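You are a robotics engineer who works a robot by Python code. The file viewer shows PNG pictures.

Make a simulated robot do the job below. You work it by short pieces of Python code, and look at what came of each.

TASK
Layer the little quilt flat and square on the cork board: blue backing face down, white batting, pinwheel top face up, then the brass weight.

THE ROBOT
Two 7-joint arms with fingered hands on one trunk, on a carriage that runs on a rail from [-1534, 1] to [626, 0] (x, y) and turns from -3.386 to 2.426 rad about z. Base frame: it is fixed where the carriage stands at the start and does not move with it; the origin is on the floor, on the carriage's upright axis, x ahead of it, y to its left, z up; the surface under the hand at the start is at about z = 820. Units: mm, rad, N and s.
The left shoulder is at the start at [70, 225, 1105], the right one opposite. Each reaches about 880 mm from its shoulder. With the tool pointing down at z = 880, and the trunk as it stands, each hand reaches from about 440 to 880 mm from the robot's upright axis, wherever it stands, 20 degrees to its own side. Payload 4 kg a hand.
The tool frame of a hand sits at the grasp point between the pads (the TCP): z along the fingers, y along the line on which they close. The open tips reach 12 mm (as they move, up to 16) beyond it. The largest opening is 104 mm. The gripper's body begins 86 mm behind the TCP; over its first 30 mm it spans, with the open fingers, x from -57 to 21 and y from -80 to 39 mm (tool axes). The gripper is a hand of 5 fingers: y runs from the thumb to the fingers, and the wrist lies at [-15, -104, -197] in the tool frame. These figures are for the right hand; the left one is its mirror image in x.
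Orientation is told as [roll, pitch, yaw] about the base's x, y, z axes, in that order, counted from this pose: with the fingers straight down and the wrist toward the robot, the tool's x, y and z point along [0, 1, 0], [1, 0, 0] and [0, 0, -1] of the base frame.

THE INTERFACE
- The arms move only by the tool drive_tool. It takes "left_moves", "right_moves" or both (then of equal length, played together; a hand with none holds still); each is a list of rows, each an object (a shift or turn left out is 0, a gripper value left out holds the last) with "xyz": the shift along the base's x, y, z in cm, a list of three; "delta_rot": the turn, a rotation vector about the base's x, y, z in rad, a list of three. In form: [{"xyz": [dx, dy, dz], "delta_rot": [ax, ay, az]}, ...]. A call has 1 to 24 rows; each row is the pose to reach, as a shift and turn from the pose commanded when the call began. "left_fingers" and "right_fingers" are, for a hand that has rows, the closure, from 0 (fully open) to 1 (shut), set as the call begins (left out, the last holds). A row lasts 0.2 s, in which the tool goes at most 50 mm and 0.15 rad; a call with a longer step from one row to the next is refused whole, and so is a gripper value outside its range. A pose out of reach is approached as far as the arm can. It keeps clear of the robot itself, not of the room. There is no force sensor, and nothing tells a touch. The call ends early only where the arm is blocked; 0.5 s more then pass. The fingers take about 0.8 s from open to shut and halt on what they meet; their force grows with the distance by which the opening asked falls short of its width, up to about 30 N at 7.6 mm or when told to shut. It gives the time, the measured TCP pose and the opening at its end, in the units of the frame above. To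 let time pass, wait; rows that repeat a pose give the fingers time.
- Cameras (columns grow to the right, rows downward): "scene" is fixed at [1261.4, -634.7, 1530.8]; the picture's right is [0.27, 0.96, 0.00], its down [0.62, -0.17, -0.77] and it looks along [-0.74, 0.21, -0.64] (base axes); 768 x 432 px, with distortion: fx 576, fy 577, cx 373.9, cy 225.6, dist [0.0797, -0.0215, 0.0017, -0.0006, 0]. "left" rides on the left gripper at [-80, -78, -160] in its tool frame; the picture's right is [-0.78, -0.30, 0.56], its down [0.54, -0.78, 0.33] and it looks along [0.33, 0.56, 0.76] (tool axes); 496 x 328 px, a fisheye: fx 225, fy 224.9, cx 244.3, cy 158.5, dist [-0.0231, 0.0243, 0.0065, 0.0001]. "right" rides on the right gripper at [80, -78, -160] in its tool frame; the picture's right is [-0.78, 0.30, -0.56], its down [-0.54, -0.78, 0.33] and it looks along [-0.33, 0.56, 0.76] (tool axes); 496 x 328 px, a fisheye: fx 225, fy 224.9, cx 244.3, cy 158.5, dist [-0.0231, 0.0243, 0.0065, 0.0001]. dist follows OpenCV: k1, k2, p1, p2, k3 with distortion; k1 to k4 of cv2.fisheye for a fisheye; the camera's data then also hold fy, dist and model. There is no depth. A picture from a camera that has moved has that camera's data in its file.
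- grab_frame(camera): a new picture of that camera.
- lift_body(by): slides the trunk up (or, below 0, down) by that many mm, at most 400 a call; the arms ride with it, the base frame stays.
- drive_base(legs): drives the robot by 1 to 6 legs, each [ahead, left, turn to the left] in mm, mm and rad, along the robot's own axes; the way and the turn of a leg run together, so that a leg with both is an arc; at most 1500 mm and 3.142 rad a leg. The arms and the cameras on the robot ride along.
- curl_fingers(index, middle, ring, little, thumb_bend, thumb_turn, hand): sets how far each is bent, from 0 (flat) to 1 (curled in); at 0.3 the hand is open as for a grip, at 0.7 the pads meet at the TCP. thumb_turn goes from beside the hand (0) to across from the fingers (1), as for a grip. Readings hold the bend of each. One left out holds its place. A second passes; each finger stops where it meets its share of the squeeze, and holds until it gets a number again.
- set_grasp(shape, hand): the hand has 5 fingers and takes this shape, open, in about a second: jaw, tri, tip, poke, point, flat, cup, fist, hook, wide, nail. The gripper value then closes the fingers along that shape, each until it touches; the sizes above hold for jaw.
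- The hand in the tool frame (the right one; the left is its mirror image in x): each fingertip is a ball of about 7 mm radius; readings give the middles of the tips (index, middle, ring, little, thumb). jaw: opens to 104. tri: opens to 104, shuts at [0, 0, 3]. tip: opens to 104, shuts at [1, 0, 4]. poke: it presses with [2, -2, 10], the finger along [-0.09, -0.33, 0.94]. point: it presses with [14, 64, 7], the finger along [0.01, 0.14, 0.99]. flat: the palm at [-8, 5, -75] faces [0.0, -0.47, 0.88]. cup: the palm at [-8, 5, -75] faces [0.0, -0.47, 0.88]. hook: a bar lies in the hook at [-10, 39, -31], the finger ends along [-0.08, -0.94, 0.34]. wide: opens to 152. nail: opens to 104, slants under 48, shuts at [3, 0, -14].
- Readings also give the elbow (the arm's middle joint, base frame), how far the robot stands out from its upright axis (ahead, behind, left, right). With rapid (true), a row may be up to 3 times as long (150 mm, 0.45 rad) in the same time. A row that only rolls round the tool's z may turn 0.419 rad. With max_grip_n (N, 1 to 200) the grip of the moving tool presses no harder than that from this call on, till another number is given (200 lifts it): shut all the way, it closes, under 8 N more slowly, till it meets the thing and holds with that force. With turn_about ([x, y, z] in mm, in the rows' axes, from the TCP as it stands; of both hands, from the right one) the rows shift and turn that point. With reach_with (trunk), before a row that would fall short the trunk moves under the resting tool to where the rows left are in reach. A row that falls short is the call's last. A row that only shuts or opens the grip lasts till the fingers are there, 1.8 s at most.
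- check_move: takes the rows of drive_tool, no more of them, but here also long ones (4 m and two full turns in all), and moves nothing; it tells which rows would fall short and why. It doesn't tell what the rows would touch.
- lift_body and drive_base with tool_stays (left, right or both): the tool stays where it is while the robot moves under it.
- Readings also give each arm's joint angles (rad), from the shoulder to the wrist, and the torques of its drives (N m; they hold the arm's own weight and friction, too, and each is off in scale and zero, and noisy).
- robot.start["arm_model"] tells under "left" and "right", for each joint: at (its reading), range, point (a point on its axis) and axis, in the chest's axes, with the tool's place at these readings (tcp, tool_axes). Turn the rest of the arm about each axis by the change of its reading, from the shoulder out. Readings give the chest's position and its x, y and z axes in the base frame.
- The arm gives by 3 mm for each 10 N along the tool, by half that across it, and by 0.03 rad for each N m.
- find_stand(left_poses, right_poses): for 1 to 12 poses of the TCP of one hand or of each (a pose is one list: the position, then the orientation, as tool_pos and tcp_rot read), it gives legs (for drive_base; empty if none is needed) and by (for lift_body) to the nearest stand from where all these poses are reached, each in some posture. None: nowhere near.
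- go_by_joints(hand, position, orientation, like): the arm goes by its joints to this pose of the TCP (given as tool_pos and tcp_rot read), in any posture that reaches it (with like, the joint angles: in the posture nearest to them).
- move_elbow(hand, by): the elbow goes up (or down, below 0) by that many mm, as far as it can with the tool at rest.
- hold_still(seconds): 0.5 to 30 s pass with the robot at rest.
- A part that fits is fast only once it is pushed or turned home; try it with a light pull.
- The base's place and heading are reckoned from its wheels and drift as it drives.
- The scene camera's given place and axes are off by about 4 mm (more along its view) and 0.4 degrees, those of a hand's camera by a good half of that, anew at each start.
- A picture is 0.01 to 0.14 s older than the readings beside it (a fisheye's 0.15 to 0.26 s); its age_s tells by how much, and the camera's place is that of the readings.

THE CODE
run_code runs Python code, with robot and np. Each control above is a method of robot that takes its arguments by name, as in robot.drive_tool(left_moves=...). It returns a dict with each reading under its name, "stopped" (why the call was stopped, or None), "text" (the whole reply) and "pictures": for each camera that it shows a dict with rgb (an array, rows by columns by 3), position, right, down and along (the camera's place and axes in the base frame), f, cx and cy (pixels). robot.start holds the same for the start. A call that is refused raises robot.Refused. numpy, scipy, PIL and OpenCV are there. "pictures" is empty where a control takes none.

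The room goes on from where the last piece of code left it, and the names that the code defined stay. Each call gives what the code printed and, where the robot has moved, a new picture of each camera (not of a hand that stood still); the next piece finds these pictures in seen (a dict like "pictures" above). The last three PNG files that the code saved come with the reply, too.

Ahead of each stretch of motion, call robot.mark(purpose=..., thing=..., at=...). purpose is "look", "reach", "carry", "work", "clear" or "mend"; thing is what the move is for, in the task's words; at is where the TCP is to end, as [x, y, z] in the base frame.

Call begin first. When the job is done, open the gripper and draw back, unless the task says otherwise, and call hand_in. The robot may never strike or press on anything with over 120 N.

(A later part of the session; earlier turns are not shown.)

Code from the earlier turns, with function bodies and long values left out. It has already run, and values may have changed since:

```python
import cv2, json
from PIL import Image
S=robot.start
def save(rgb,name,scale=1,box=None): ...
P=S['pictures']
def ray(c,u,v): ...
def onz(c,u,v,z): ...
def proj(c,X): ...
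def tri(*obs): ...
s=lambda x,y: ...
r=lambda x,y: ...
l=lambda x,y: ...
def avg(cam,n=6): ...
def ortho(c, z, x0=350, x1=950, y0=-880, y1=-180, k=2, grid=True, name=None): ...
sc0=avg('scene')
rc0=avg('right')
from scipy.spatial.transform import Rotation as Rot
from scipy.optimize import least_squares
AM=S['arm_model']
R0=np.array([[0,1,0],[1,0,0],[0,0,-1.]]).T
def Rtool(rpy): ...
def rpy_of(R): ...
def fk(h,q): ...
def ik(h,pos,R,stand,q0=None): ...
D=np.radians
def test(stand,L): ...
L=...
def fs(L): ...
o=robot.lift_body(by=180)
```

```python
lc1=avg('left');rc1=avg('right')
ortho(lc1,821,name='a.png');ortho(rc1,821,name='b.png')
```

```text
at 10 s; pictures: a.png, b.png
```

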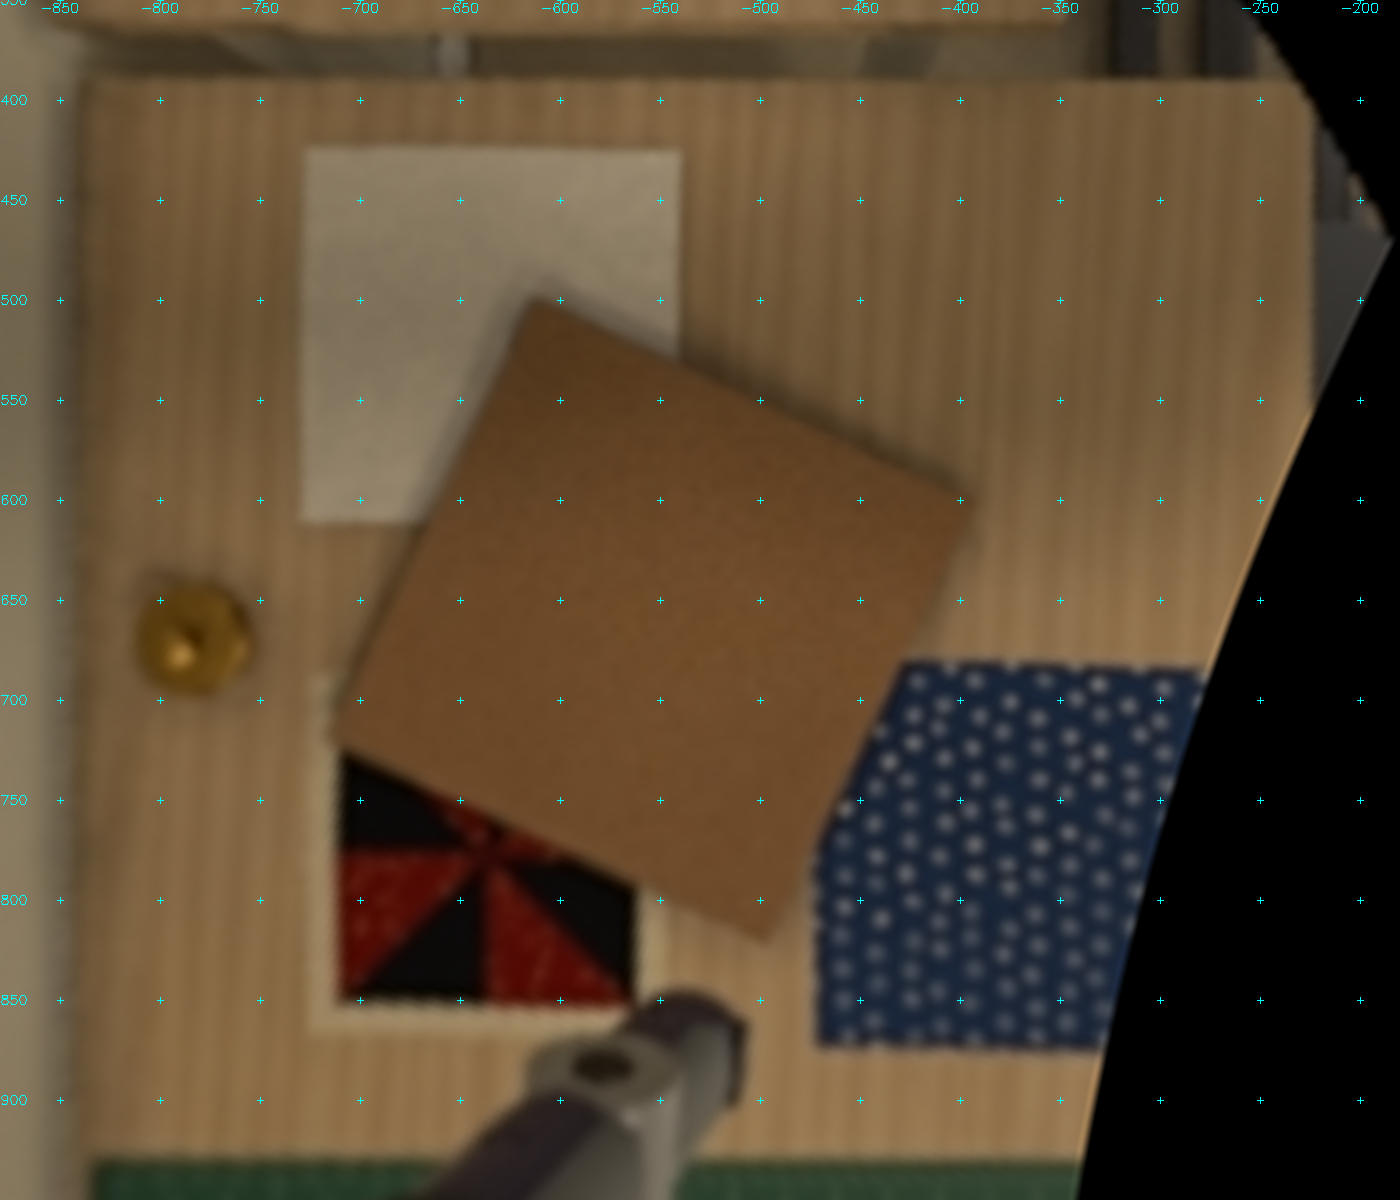

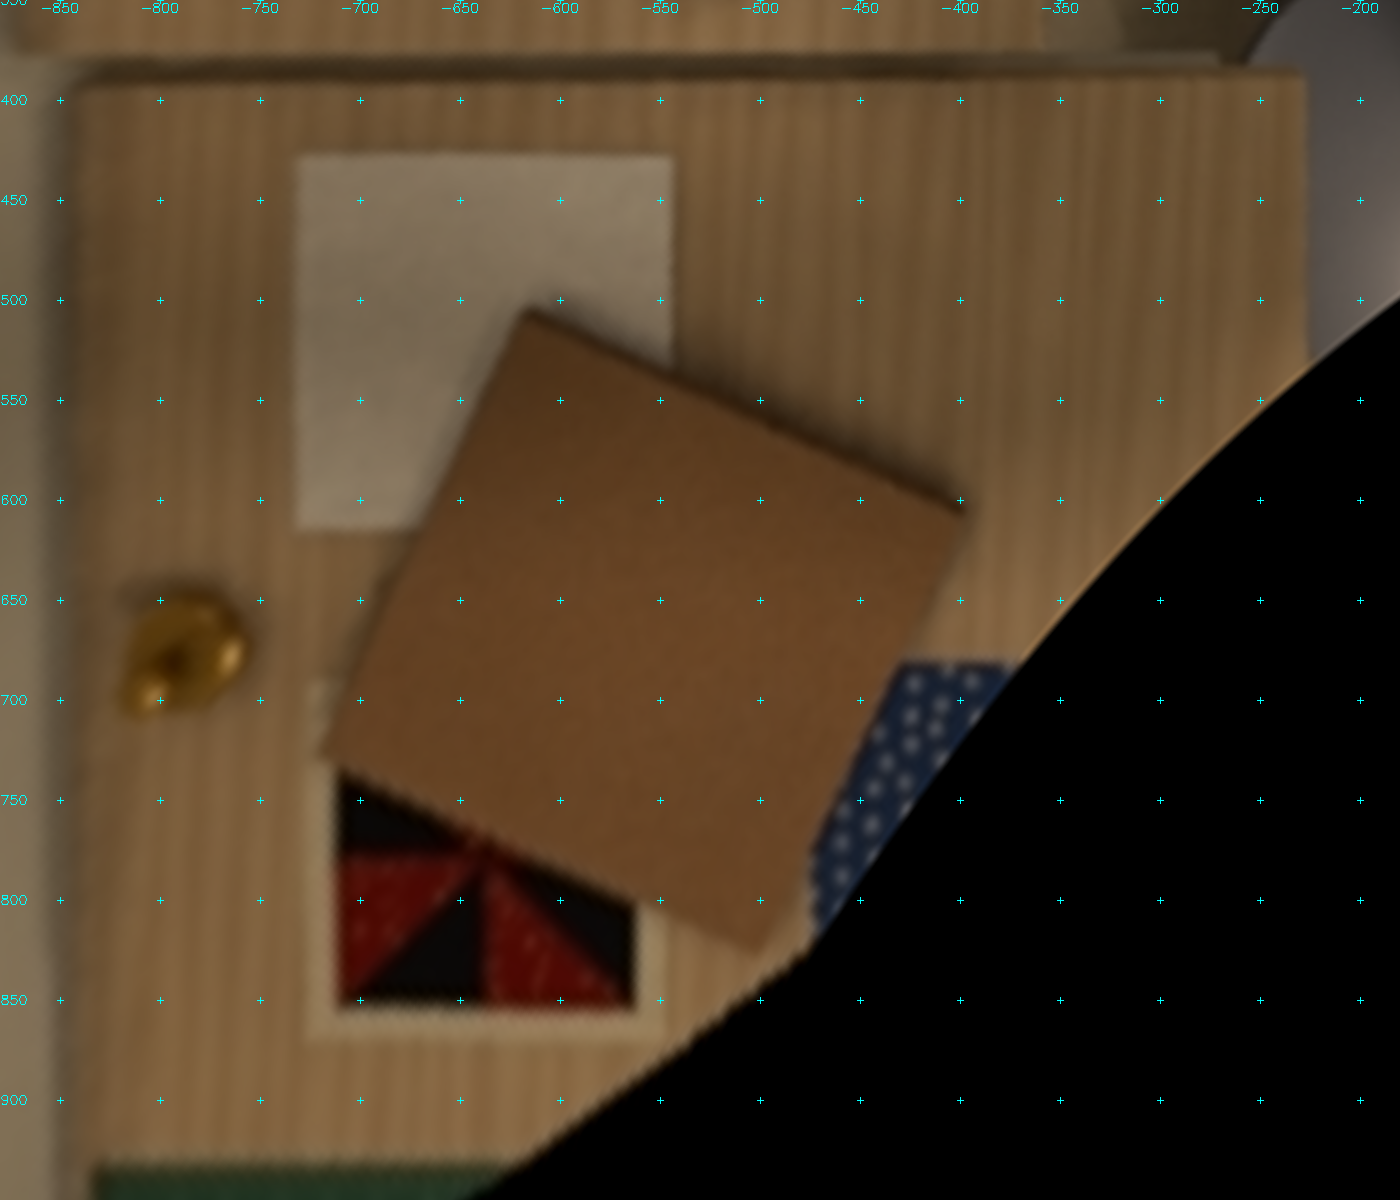

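```python
last=o
CMD={h:(np.array(o[h+'_tool_pos'],float),Rtool(o[h+'_tcp_rot'])) for h in('left','right')}
from scipy.spatial.transform import Slerp
from scipy.interpolate import PchipInterpolator
def RY(yaw,pitch=0,roll=0): return Rtool([D(roll),D(pitch),D(yaw)])
def rows_of(h,poses):
    p0,Rr=CMD[h]
    return [{'xyz':[float(v) for v in (np.array(p)-p0)/10],'delta_rot':[float(v) for v in Rot.from_matrix(R@Rr.T).as_rotvec()]} for p,R in poses]
def plan(W,step=42,rstep=0.125,n=None,ease=True):
    # W: {hand:[(pos,R),...]} same count; smooth common-time path through the waypoints
    hs=list(W);K=len(W[hs[0]])
    full={h:[CMD[h]]+[(np.array(p,float),R if R is not None else CMD[h][1]) for p,R in W[h]] for h in hs}
    seg=[max(max(np.linalg.norm(full[h][i+1][0]-full[h][i][0])/step,np.linalg.norm(Rot.from_matrix(full[h][i+1][1]@full[h][i][1].T).as_rotvec())/rstep) for h in hs) for i in range(K)]
    t=np.r_[0,np.cumsum(np.maximum(seg,1e-3))]
    if n is None:n=int(np.ceil(t[-1]))+(2 if ease and t[-1]>2 else 0)
    n=max(n,1);w=np.ones(n)
    if ease and n>=5:w[0]=.6;w[-1]=.3;w[-2]=.7
    ts=np.minimum(np.cumsum(w)/w.sum()*t[-1],t[-1]);out={}
    for h in hs:
        Pp=PchipInterpolator(t,np.array([x[0] for x in full[h]]))(ts)
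        Rs=Slerp(t,Rot.from_matrix(np.array([x[1] for x in full[h]])))(ts).as_matrix()
        out[h]=list(zip(Pp,Rs))
    return out
def check(pl):
    return robot.check_move(**{h+'_moves':rows_of(h,pl[h]) for h in pl})['text']
def show(o,tips=True):
    print('t',o['clock'],'stopped',o['stopped'],'chest',o['chest position'])
    for h in('left','right'):
        p=np.array(o[h+'_tool_pos']);R=Rtool(o[h+'_tcp_rot'])
        print(h,p,'err',(p-CMD[h][0]).round(1),'rpy',np.degrees(o[h+'_tcp_rot']).round(1),'w',o[h+'_gripper_width'],'elb',o[h+'_elbow'],'q',np.round(o[h+'_joint angles'],2))
        if tips:
            T=np.array(o[h+'_fingertips']);print('   tool idx',T[0],'th',T[4],' base idx',(p+R@T[0]).round(1),'th',(p+R@T[4]).round(1))
def run(pl,quiet=False,**kw):
    global last
    o=robot.drive_tool(**{h+'_moves':rows_of(h,pl[h]) for h in pl},**kw)
    for h in pl:CMD[h]=(np.array(pl[h][-1][0]),np.array(pl[h][-1][1]))
    last=o
    if o['stopped']:print('STOPPED',o['text'])
    if not quiet:show(o)
    return o
for h in('left','right'):
    o=robot.set_grasp(shape='tip',hand=h)
last=o
for h in('left','right'):print(o[h+'_fingertips'],o[h+'_bend'])
bc=np.array([657,-553.]);ba=-24.7
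def bpose(c,a,gap,z):
    e=np.array([np.cos(D(a)),np.sin(D(a))])
    return {'left':(np.r_[c+(120+gap)*e,z],RY(a-90)),'right':(np.r_[c-(120+gap)*e,z],RY(a-90))}
B=bpose(bc,ba,24,885)
pl=plan({h:[B[h]] for h in B});print(len(pl['left']),check(pl))
```

```text
[[-0.7, 57.6, 2.6], [9.3, -4.3, -46.9], [24.8, -7.7, -55.6], [37.0, -8.7, -62.0], [0.1, -60.4, 1.4]] [0.31, 0.93, 0.95, 0.96, 0.3, 0.97]
[[0.8, 57.2, 2.3], [-9.3, -3.7, -45.8], [-24.8, -6.7, -52.3], [-37.1, -9.4, -56.4], [-0.5, -59.3, 2.1]] [0.31, 0.92, 0.93, 0.93, 0.3, 0.97]
16 every row is in reach
left fingertips at the last pose, as now bent (base frame): [[763.0, -665.0, 884.0], [797.0, -612.0, 932.0], [813.0, -616.0, 940.0], [824.0, -620.0, 947.0], [812.0, -558.0, 883.0]]
right fingertips at the last pose, as now bent (base frame): [[502.0, -545.0, 883.0], [519.0, -484.0, 933.0], [506.0, -475.0, 939.0], [496.0, -469.0, 945.0], [550.0, -438.0, 884.0]]
at 12 s; pictures: scene, left
```

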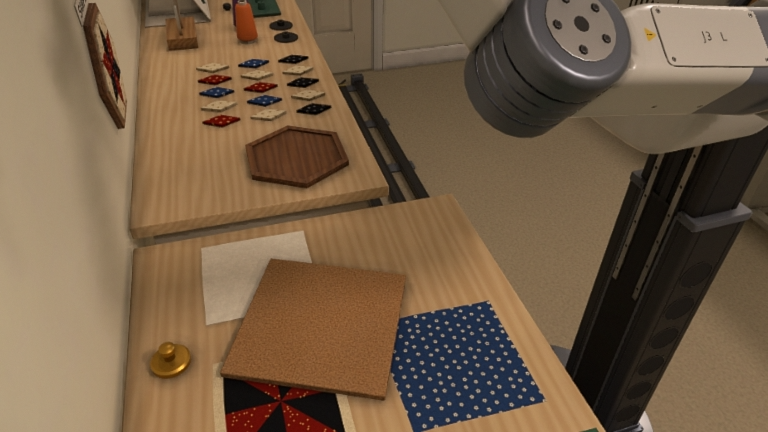

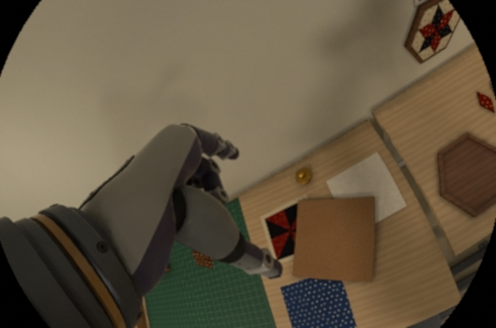

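```python
robot.mark(purpose='reach',thing='cork board',at=[775,-607,832])
o=run(pl)
sc2=avg('scene');lc2=avg('left');rc2=avg('right')
ortho(lc2,832,450,900,-780,-330,2.5,name='a.png');ortho(rc2,832,450,900,-780,-330,2.5,name='b.png')
im=cv2.resize(sc2['rgb'].astype(np.uint8),None,fx=2,fy=2,interpolation=cv2.INTER_CUBIC)
def tipsb(o,h):
    return np.array(o[h+'_tool_pos'])+np.array(o[h+'_fingertips'])@Rtool(o[h+'_tcp_rot']).T
for h in('left','right'):
    for u,v in proj(sc2,tipsb(o,h)[[0,4]]):cv2.circle(im,(int(2*u+.5),int(2*v+.5)),9,(0,255,0),1)
Image.fromarray(im).save('c.png')
```

```text
t 16.4 stopped None chest [618.7, 0.1, 1285.3]
left [ 786.3 -612.7  884.7] err [-1.5  0.5 -0.3] rpy [   0.2   -0.4 -114.8] w 97.6 elb [1054.8, -290.3, 1139.4] q [ 1.01  0.67 -1.35  1.52  0.84 -0.81  0.5 ]
   tool idx [-0.7 57.6  2.6] th [  0.1 -60.4   1.4]  base idx [ 761.5 -664.7  882.5] th [ 811.7 -557.9  882.9]
right [ 528.  -491.3  888. ] err [1.8 1.5 3. ] rpy [  -0.3    0.1 -114.6] w 104.1 elb [288.0, -236.8, 1004.9] q [ 0.46  0.39 -0.92  1.96 -0.03 -1.79  1.34]
   tool idx [ 0.8 57.8  2.3] th [  0.1 -60.2   1.9]  base idx [ 504.6 -544.2  885.6] th [ 553.2 -436.6  886.2]
at 18 s; pictures: scene, right, left, a.png, b.png, c.png
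```

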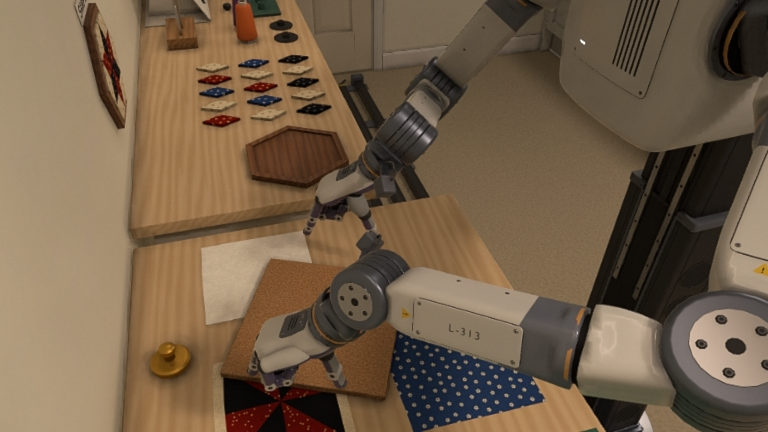

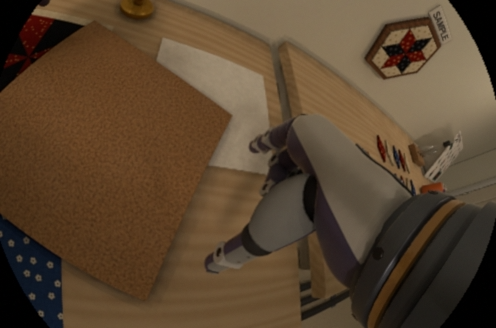

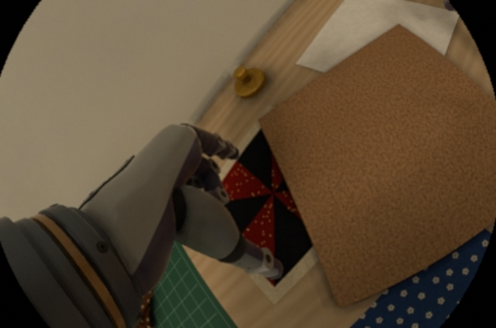

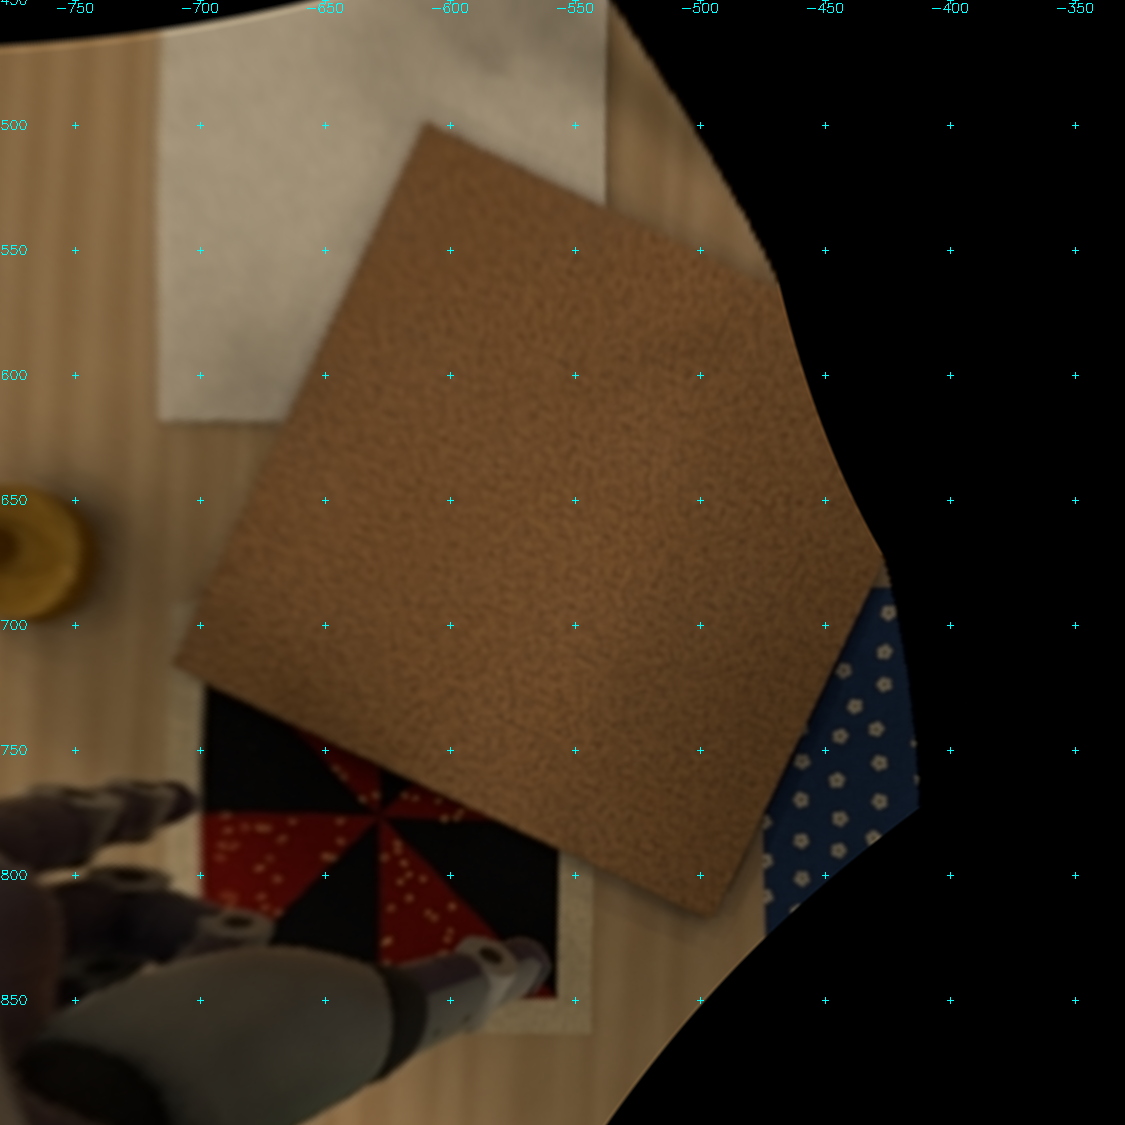

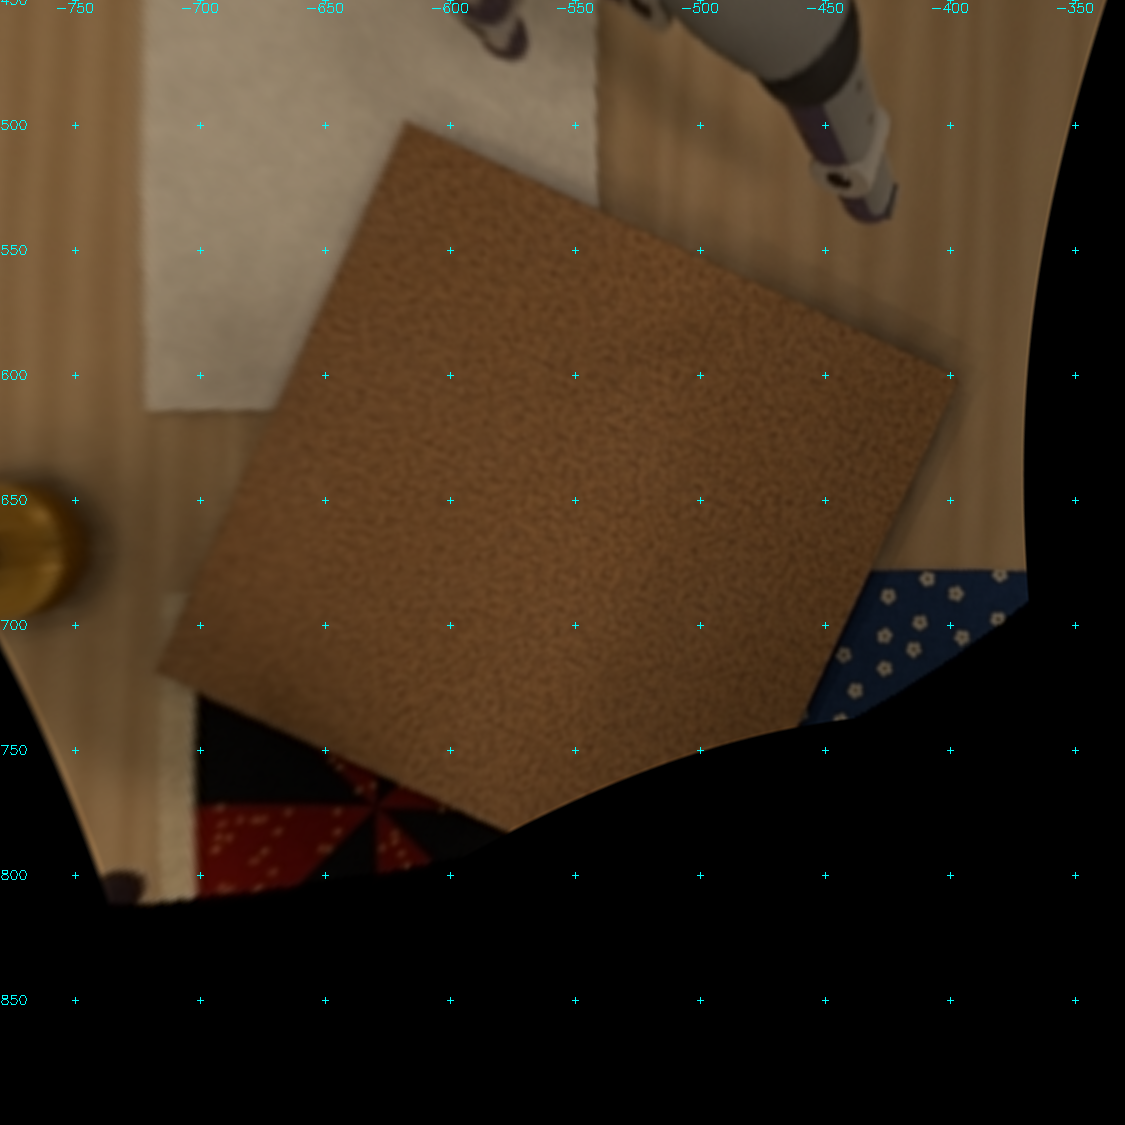

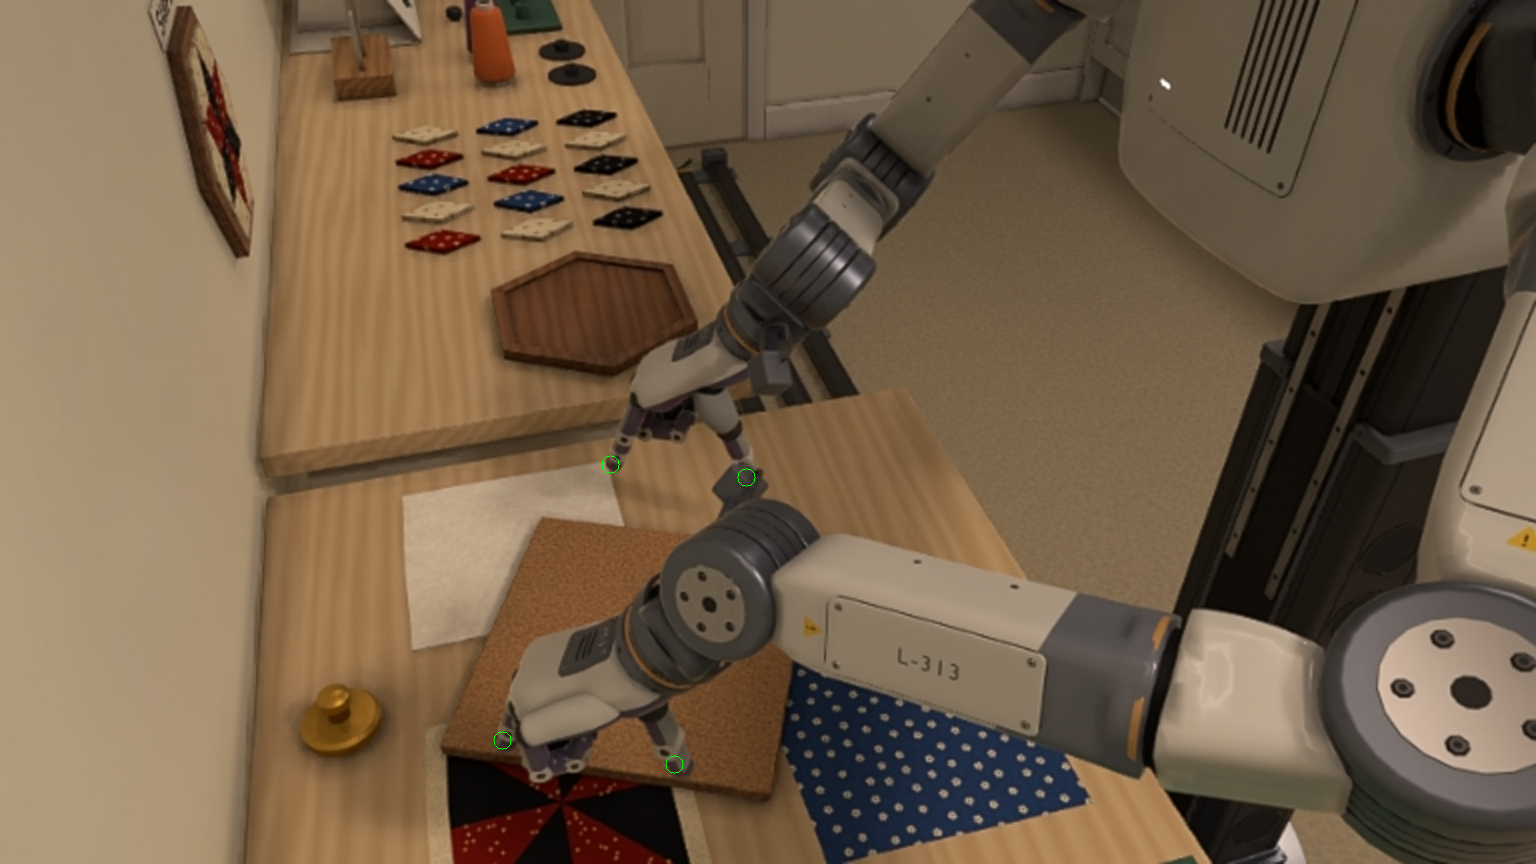

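```python
lc0=P['left']
views={'sc0':(sc0,'scene',0),'rc0':(rc0,'right',0),'lc0':(lc0,'left',0),'lc1':(lc1,'left',1),'rc1':(rc1,'right',1),'lc2':(lc2,'left',1),'rc2':(rc2,'right',1)}
def patch(c,X,half,k=2):
    g=(np.arange(int(2*half*k))+.5)/k-half
    Y,Xx=np.meshgrid(X[1]+g,X[0]+g)
    uv=proj(c,np.stack([Xx.ravel(),Y.ravel(),np.full(Y.size,X[2])],-1)).reshape(Y.shape+(2,)).astype(np.float32)
    ok=(uv[...,0].min()>1 and uv[...,1].min()>1 and uv[...,0].max()<c['rgb'].shape[1]-2 and uv[...,1].max()<c['rgb'].shape[0]-2)
    return cv2.remap(np.asarray(c['rgb']).astype(np.float32),uv[...,0],uv[...,1],cv2.INTER_CUBIC),ok
def match(cref,c,X,half=14,srch=9,k=2,blur=2.0):
    a,ok1=patch(cref,X,half,k);b,ok2=patch(c,X,half+srch,k)
    _,ok2=patch(c,X,half+3,k)
    if not(ok1 and ok2):return None
    a=cv2.GaussianBlur(a,(0,0),blur);b=cv2.GaussianBlur(b,(0,0),blur)
    m=cv2.matchTemplate(b,a,cv2.TM_CCOEFF_NORMED);i,j=np.unravel_index(m.argmax(),m.shape)
    if i in(0,m.shape[0]-1) or j in(0,m.shape[1]-1):return None
    di=.5*(m[i-1,j]-m[i+1,j])/(m[i-1,j]-2*m[i,j]+m[i+1,j]);dj=.5*(m[i,j-1]-m[i,j+1])/(m[i,j-1]-2*m[i,j]+m[i,j+1])
    return np.array([X[0]+(i+di)/k-srch,X[1]+(j+dj)/k-srch,X[2]]),m[i,j]
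feats=[('w',(421,-725,823)),('w',(422,-538,823)),('w',(608,-726,823)),('t',(389,-222,820)),
('c',(681,-275,822)),('c',(875,-277,822)),('c',(780,-633,822)),('c',(776,-708,822)),('c',(850,-558,822)),('c',(864,-545,822)),('c',(852,-706,822)),
('c',(700,-400,822)),('c',(712,-418,822)),('c',(745,-432,822)),('c',(775,-445,822)),('c',(800,-455,822)),('c',(720,-330,822)),('c',(800,-380,822)),('c',(850,-440,822)),('c',(850,-320,822)),('c',(870,-468,822)),
('b',(497,-610,832)),('b',(597,-392,832))]
feats+=[('b',tuple(np.r_[bc+a*np.array([.9085,-.4179])+b*np.array([.4179,.9085]),832])) for a in(-85,-30,30,85) for b in(-85,-30,30,85)]
obs=[]
for fi,(g,X) in enumerate(feats):
    X=np.array(X,float);tex=(fi>=23)
    ref='sc0'
    if tex: ref='lc2' if patch(lc2,X,18)[1] and patch(lc2,X,18)[0].min()>10 else 'rc2'
    elif not patch(sc0,X,14)[1]: ref='lc1'
    oo=[(ref,proj(views[ref][0],X)[0])];msg=''
    for v in views:
        if v==ref or (tex and v not in('sc0','lc2','rc2')):continue
        m=match(views[ref][0],views[v][0],X,half=18 if tex else 14,blur=1.5 if tex else 2.5)
        if m and m[1]>(0.6 if tex else 0.86):
            oo.append((v,proj(views[v][0],m[0])[0]));msg+=' %s(%.1f,%.1f|%.2f)'%(v,*(m[0]-X)[:2],m[1])
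    print(fi,g,X.round(),ref,msg)
    if len(oo)>1:obs.append((g,X,oo))
```

```text
0 w [ 421. -725.  823.] sc0  lc1(1.5,-1.8|0.98) rc1(4.4,-5.0|0.98) rc2(2.6,-8.7|0.98)
1 w [ 422. -538.  823.] sc0  rc0(1.8,-0.4|0.99) lc1(1.6,-1.5|0.99) rc1(3.4,-4.9|0.99)
2 w [ 608. -726.  823.] sc0  lc1(2.1,-2.6|0.97) rc1(4.7,-4.6|0.96) lc2(2.8,-0.2|0.97) rc2(3.4,-7.7|0.97)
3 t [ 389. -222.  820.] sc0  rc0(0.7,-1.6|0.94) lc0(-2.1,2.1|0.98) lc1(3.2,-3.2|0.89)
4 c [ 681. -275.  822.] sc0  rc0(-0.0,2.2|0.96) lc0(-5.5,0.3|0.98)
5 c [ 875. -277.  822.] sc0  rc0(0.7,2.9|0.96) lc0(-6.3,-0.1|0.98)
6 c [ 780. -633.  822.] sc0  lc1(-0.2,-2.7|0.88) lc2(0.6,-0.4|0.98) rc2(2.3,-4.3|0.89)
7 c [ 776. -708.  822.] sc0  lc1(-0.8,-2.1|0.98) rc1(1.3,-2.6|0.98) rc2(2.4,-4.3|0.99)
8 c [ 850. -558.  822.] lc1 
9 c [ 864. -545.  822.] lc1 
10 c [ 852. -706.  822.] lc1  rc1(1.4,0.1|1.00)
11 c [ 700. -400.  822.] sc0  rc0(1.1,1.5|0.91) lc0(-5.6,0.3|0.93) lc1(0.6,-2.3|0.91) rc2(0.3,-4.4|0.97)
12 c [ 712. -418.  822.] sc0  lc0(-6.2,0.4|0.92) lc1(0.2,-2.5|0.90) rc2(0.1,-4.3|0.97)
13 c [ 745. -432.  822.] sc0  lc0(-6.4,0.3|0.90) lc2(1.4,-1.8|0.98)
14 c [ 775. -445.  822.] sc0  lc0(-6.5,0.5|0.90) lc1(0.1,-2.1|0.88)
15 c [ 800. -455.  822.] sc0 
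16 c [ 720. -330.  822.] sc0  rc0(0.6,2.0|0.90) lc0(-5.9,0.5|0.93) lc1(0.0,-1.7|0.90)
17 c [ 800. -380.  822.] sc0  lc0(-6.3,0.5|0.88) lc1(0.2,-2.3|0.86)
18 c [ 850. -440.  822.] sc0 
19 c [ 850. -320.  822.] sc0  lc0(-6.1,0.1|0.88)
20 c [ 870. -468.  822.] lc1  rc0(2.4,4.8|0.99) lc0(-6.2,2.9|1.00)
21 b [ 497. -610.  832.] sc0  rc0(-0.5,0.8|0.96) lc1(3.0,-3.5|0.98) rc1(1.6,-2.3|0.98) lc2(4.2,-0.6|0.98) rc2(3.7,-8.0|0.98)
22 b [ 597. -392.  832.] sc0  rc0(-7.3,0.8|0.88) lc1(-6.7,-1.1|0.92) rc2(-3.2,-4.1|0.95)
23 b [ 544. -595.  832.] lc2  sc0(-3.9,2.1|0.76) rc2(0.7,-7.1|0.82)
24 b [ 567. -545.  832.] lc2  sc0(-4.1,1.7|0.82) rc2(0.4,-6.1|0.94)
25 b [ 592. -490.  832.] lc2  sc0(-4.1,1.5|0.76) rc2(-0.0,-5.0|0.95)
26 b [ 615. -440.  832.] rc2 
27 b [ 594. -618.  832.] lc2  sc0(-4.0,2.1|0.90) rc2(1.3,-6.8|0.92)
28 b [ 617. -568.  832.] lc2  sc0(-4.0,1.8|0.86) rc2(0.9,-5.7|0.95)
29 b [ 642. -513.  832.] lc2  rc2(0.5,-4.7|0.98)
30 b [ 665. -463.  832.] lc2  rc2(0.1,-3.9|0.98)
31 b [ 649. -643.  832.] lc2  sc0(-3.8,2.0|0.87) rc2(1.8,-6.5|0.91)
32 b [ 672. -593.  832.] lc2  sc0(-3.7,1.9|0.83) rc2(1.4,-5.3|0.95)
33 b [ 697. -538.  832.] lc2  rc2(1.0,-4.3|0.98)
34 b [ 720. -488.  832.] lc2  rc2(0.4,-3.4|0.99)
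35 b [ 699. -666.  832.] lc2  rc2(2.5,-5.9|0.96)
36 b [ 722. -616.  832.] lc2  rc2(2.1,-4.9|0.98)
37 b [ 747. -561.  832.] lc2  sc0(-2.9,1.8|0.65)
38 b [ 770. -511.  832.] lc2
at 18 s; pictures: none, as the robot has not moved
```

```python
def corr(c,m,pv=None,dr=None):
    c=dict(c);A=np.array([c['right'],c['down'],c['along']],float).T
    U,_,Vt=np.linalg.svd(A);A=U@Vt
    p=np.array(c['position'],float)+A@m[:3];A=A@Rot.from_rotvec(m[3:6]/1000).as_matrix()
    if pv is not None:p=p+pv[:3];A=Rot.from_rotvec(pv[3:6]/1000).as_matrix()@A
    if dr is not None:
        Rz=Rot.from_euler('z',dr[2]/1000).as_matrix();b=np.array([618,0,0.]);p=Rz@(p-b)+b+[dr[0],dr[1],0];A=Rz@A
    c['position']=p;c['right'],c['down'],c['along']=A.T;return c
def BA(views,obs):
    vn=[v for v in views if views[v][1]!='scene'];nv=len(vn);no=len(obs)
    def unpack(x):
        return dict(scene=x[0:6],left=x[6:12],right=x[12:18]),x[18:21],x[21:21+6*nv].reshape(nv,6),x[21+6*nv:27+6*nv],x[27+6*nv:].reshape(no,2)
    def cams(x):
        M,dr,pv,_,_=unpack(x)
        return {v:(corr(c,M[k]) if k=='scene' else corr(c,M[k],pv[vn.index(v)],dr if ep==0 else None)) for v,(c,k,ep) in views.items()}
    def pts(x):
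        _,_,_,z,XY=unpack(x)
        return np.array([[*(X[:2]+d),{'t':820+z[0],'c':820+z[0]+1.5+z[1],'w':820+z[0]+3+z[2],'b':832+z[3]+(z[4]*(X[0]-657)+z[5]*(X[1]+553))/100}[g]] for (g,X,_),d in zip(obs,XY)])
    idx={v:[(i,uv) for i,(g,X,oo) in enumerate(obs) for vv,uv in oo if vv==v] for v in views}
    def f(x):
        M,dr,pv,z,XY=unpack(x);C=cams(x);Q=pts(x);r_=[]
        for v in views:
            if idx[v]:r_.append(((proj(C[v],Q[[i for i,_ in idx[v]]])-np.array([u for _,u in idx[v]]))/0.25).ravel())
        r_+=[M['scene']/[3,3,5,5,5,5],M['left']/[1.7,1.7,2,3,3,3],M['right']/[1.7,1.7,2,3,3,3],dr/[3,2,5],(pv/[.8,.8,.8,2,2,2]).ravel(),z/[3,1.5,3,8,3,3]]
        return np.concatenate(r_)
    s_=least_squares(f,np.zeros(27+6*nv+2*no),loss='soft_l1',f_scale=2.0)
    cov=np.linalg.inv(s_.jac.T@s_.jac);M,dr,pv,z,XY=unpack(s_.x)
    print(M,'drift',dr,'\nz',z,'sd',np.sqrt(np.diag(cov))[21+6*nv:27+6*nv],'rms',np.sqrt(np.mean(s_.fun**2)));print(dict(zip(vn,pv.round(1))))
    return M,cams(s_.x),pts(s_.x)
MM,CC,Q=BA(views,[o_ for o_ in obs if not(o_[0]=='b' and abs(o_[1][1]+392)<1)])
ortho(CC['lc2'],832,450,900,-780,-330,2.5,name='a.png');ortho(CC['rc2'],832,450,900,-780,-330,2.5,name='b.png')
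```

```text
{'scene': array([-0.862, -3.131, -2.944, -5.652, -1.538, -1.911]), 'left': array([ 0.298, -1.104,  0.056, -2.279, -1.732, -2.178]), 'right': array([ 0.261,  1.123,  0.14 , -5.773, -1.028,  1.818])} drift [ 1.87  -1.099  4.688] 
z [-2.739  0.62   1.122  0.379  0.381 -0.06 ] sd [1.567 0.742 0.815 1.438 0.286 0.35 ] rms 0.683881831329786
{'rc0': array([ 0.1,  0.3,  0.3, -0.2,  1.5, -0.1]), 'lc0': array([ 0.1, -0.5, -0.2, -0.5,  0.3,  0.8]), 'lc1': array([-0.1,  0.1,  0. ,  0.3, -0.2, -0.1]), 'rc1': array([ 0.2, -0.2,  0.3, -1. , -0.9,  0.2]), 'lc2': array([ 0.3, -0.3,  0.2, -0.7, -0.4,  0.9]), 'rc2': array([-0.4,  0.8, -0.7,  1.2, -0.1, -1.7])}
at 18 s; pictures: a.png, b.png
```

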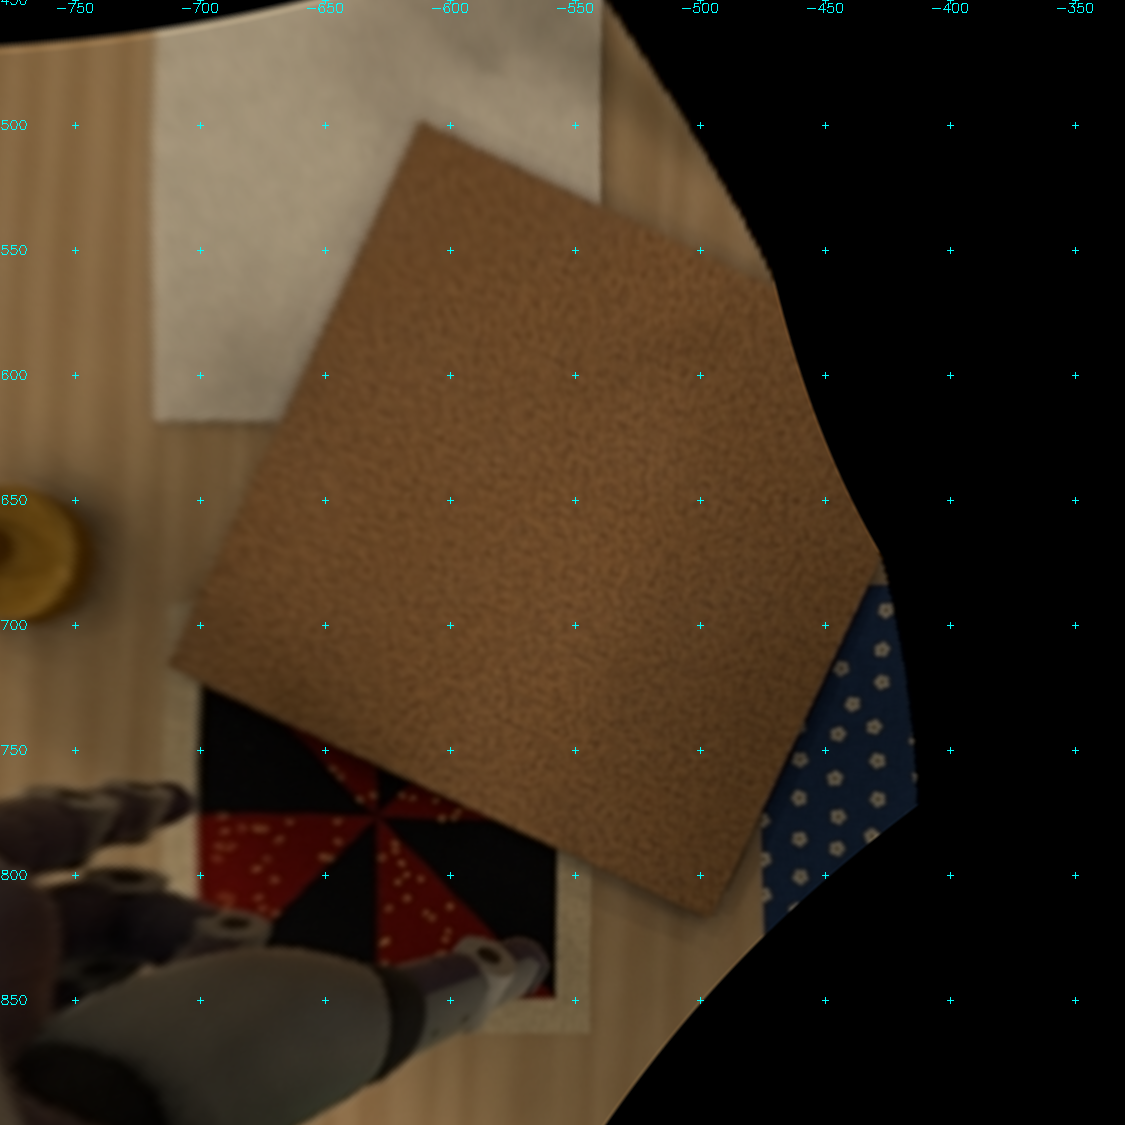

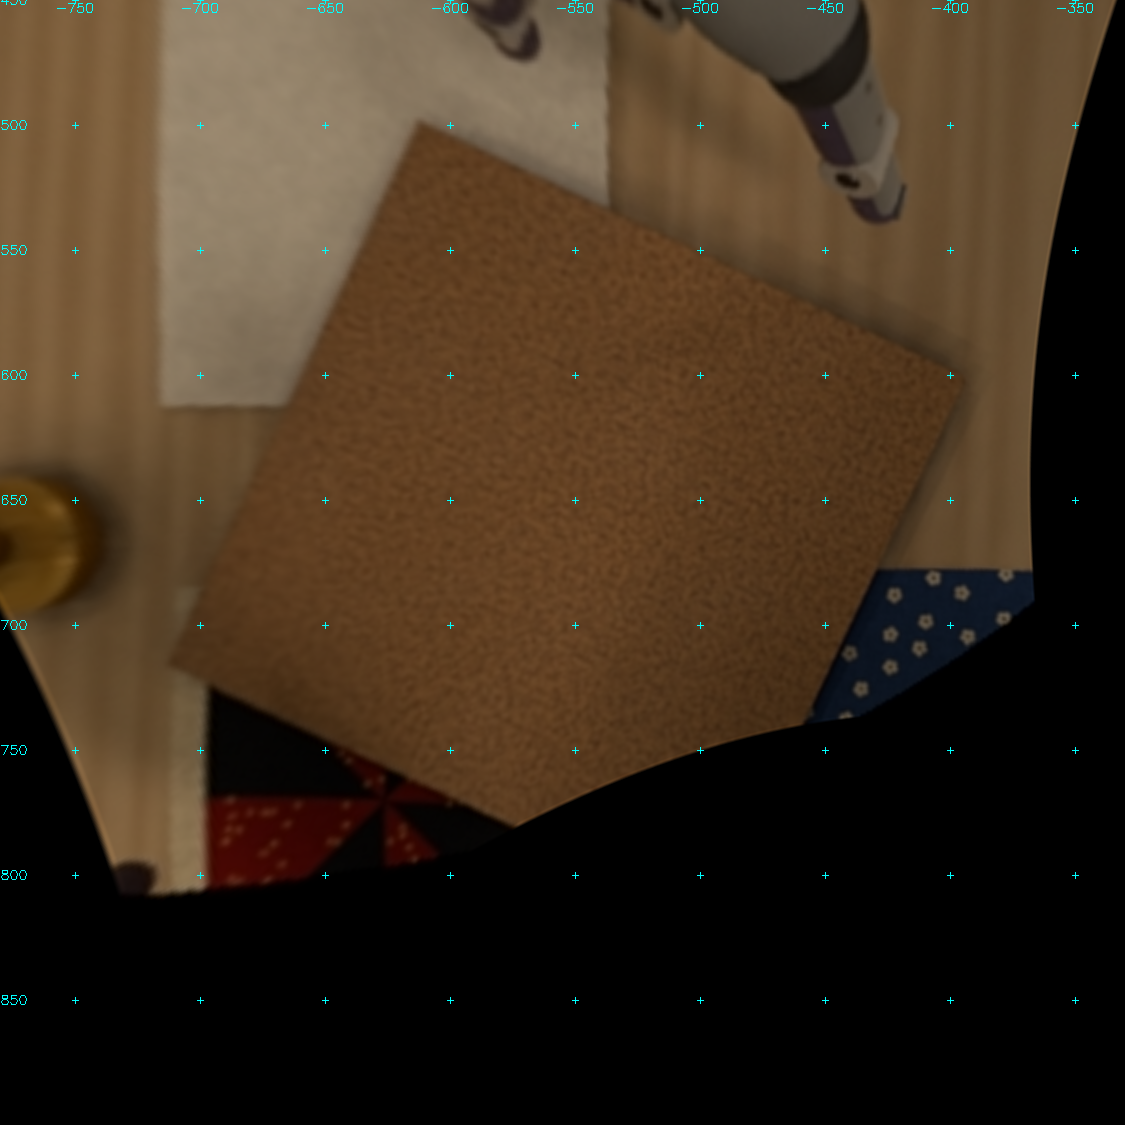

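```python
def sync(o=None,hs=('left','right')):
    o=o or last
    for h in hs:CMD[h]=(np.array(o[h+'_tool_pos'],float),Rtool(o[h+'_tcp_rot']))
def C(c,k):return corr(c,MM[k])
bc=np.array([657.6,-553.5]);ba=-25.05
def bpose(c,a,gap,z):
    e=np.array([np.cos(D(a)),np.sin(D(a))]);n=np.array([-e[1],e[0]])
    return {'left':(np.r_[c+(119.7+gap)*e,z],RY(a-90)),'right':(np.r_[c-(119.7+gap)*e+20*n,z],RY(a-90))}
def bpath(*wp):
    Bs=[bpose(*w) for w in wp];return {h:[b[h] for b in Bs] for h in('left','right')}
sync()
pl=plan(bpath((bc,ba,16,848),(bc,ba,13,833),(bc,ba,9,832)),step=16)
o=run(pl)
print(o['left_joint torques'],o['right_joint torques'])
save(avg('left',3)['rgb'],'a.png',4,(150,80,400,328));save(avg('right',3)['rgb'],'b.png',4,(100,80,350,328))
```

```text
t 21.7 stopped None chest [619.5, 0.4, 1285.1]
left [ 775.5 -606.4  833. ] err [1.3 1.6 1. ] rpy [   0.     0.1 -115.2] w 97.6 elb [1036.9, -285.6, 1116.5] q [ 0.93  0.61 -1.37  1.42  0.78 -0.74  0.5 ]
   tool idx [-0.7 57.6  2.6] th [  0.1 -60.4   1.4]  base idx [ 750.4 -658.2  830.3] th [ 801.3 -551.8  831.7]
right [ 546.6 -480.1  828.7] err [-2.9  0.8 -3.3] rpy [   0.2   -0.3 -115. ] w 104.1 elb [299.0, -222.6, 989.2] q [ 0.4   0.36 -1.    1.83 -0.12 -1.67  1.44]
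   tool idx [ 0.8 57.8  2.3] th [  0.1 -60.2   1.9]  base idx [ 522.9 -532.8  826.7] th [ 572.2 -425.6  826.5]
[15.91, -0.06, 7.91, 3.92, -0.35, 0.61, -0.17] [9.17, 0.68, 4.51, 6.44, -0.66, 0.16, -0.01]
at 23 s; pictures: scene, right, left, a.png, b.png
```

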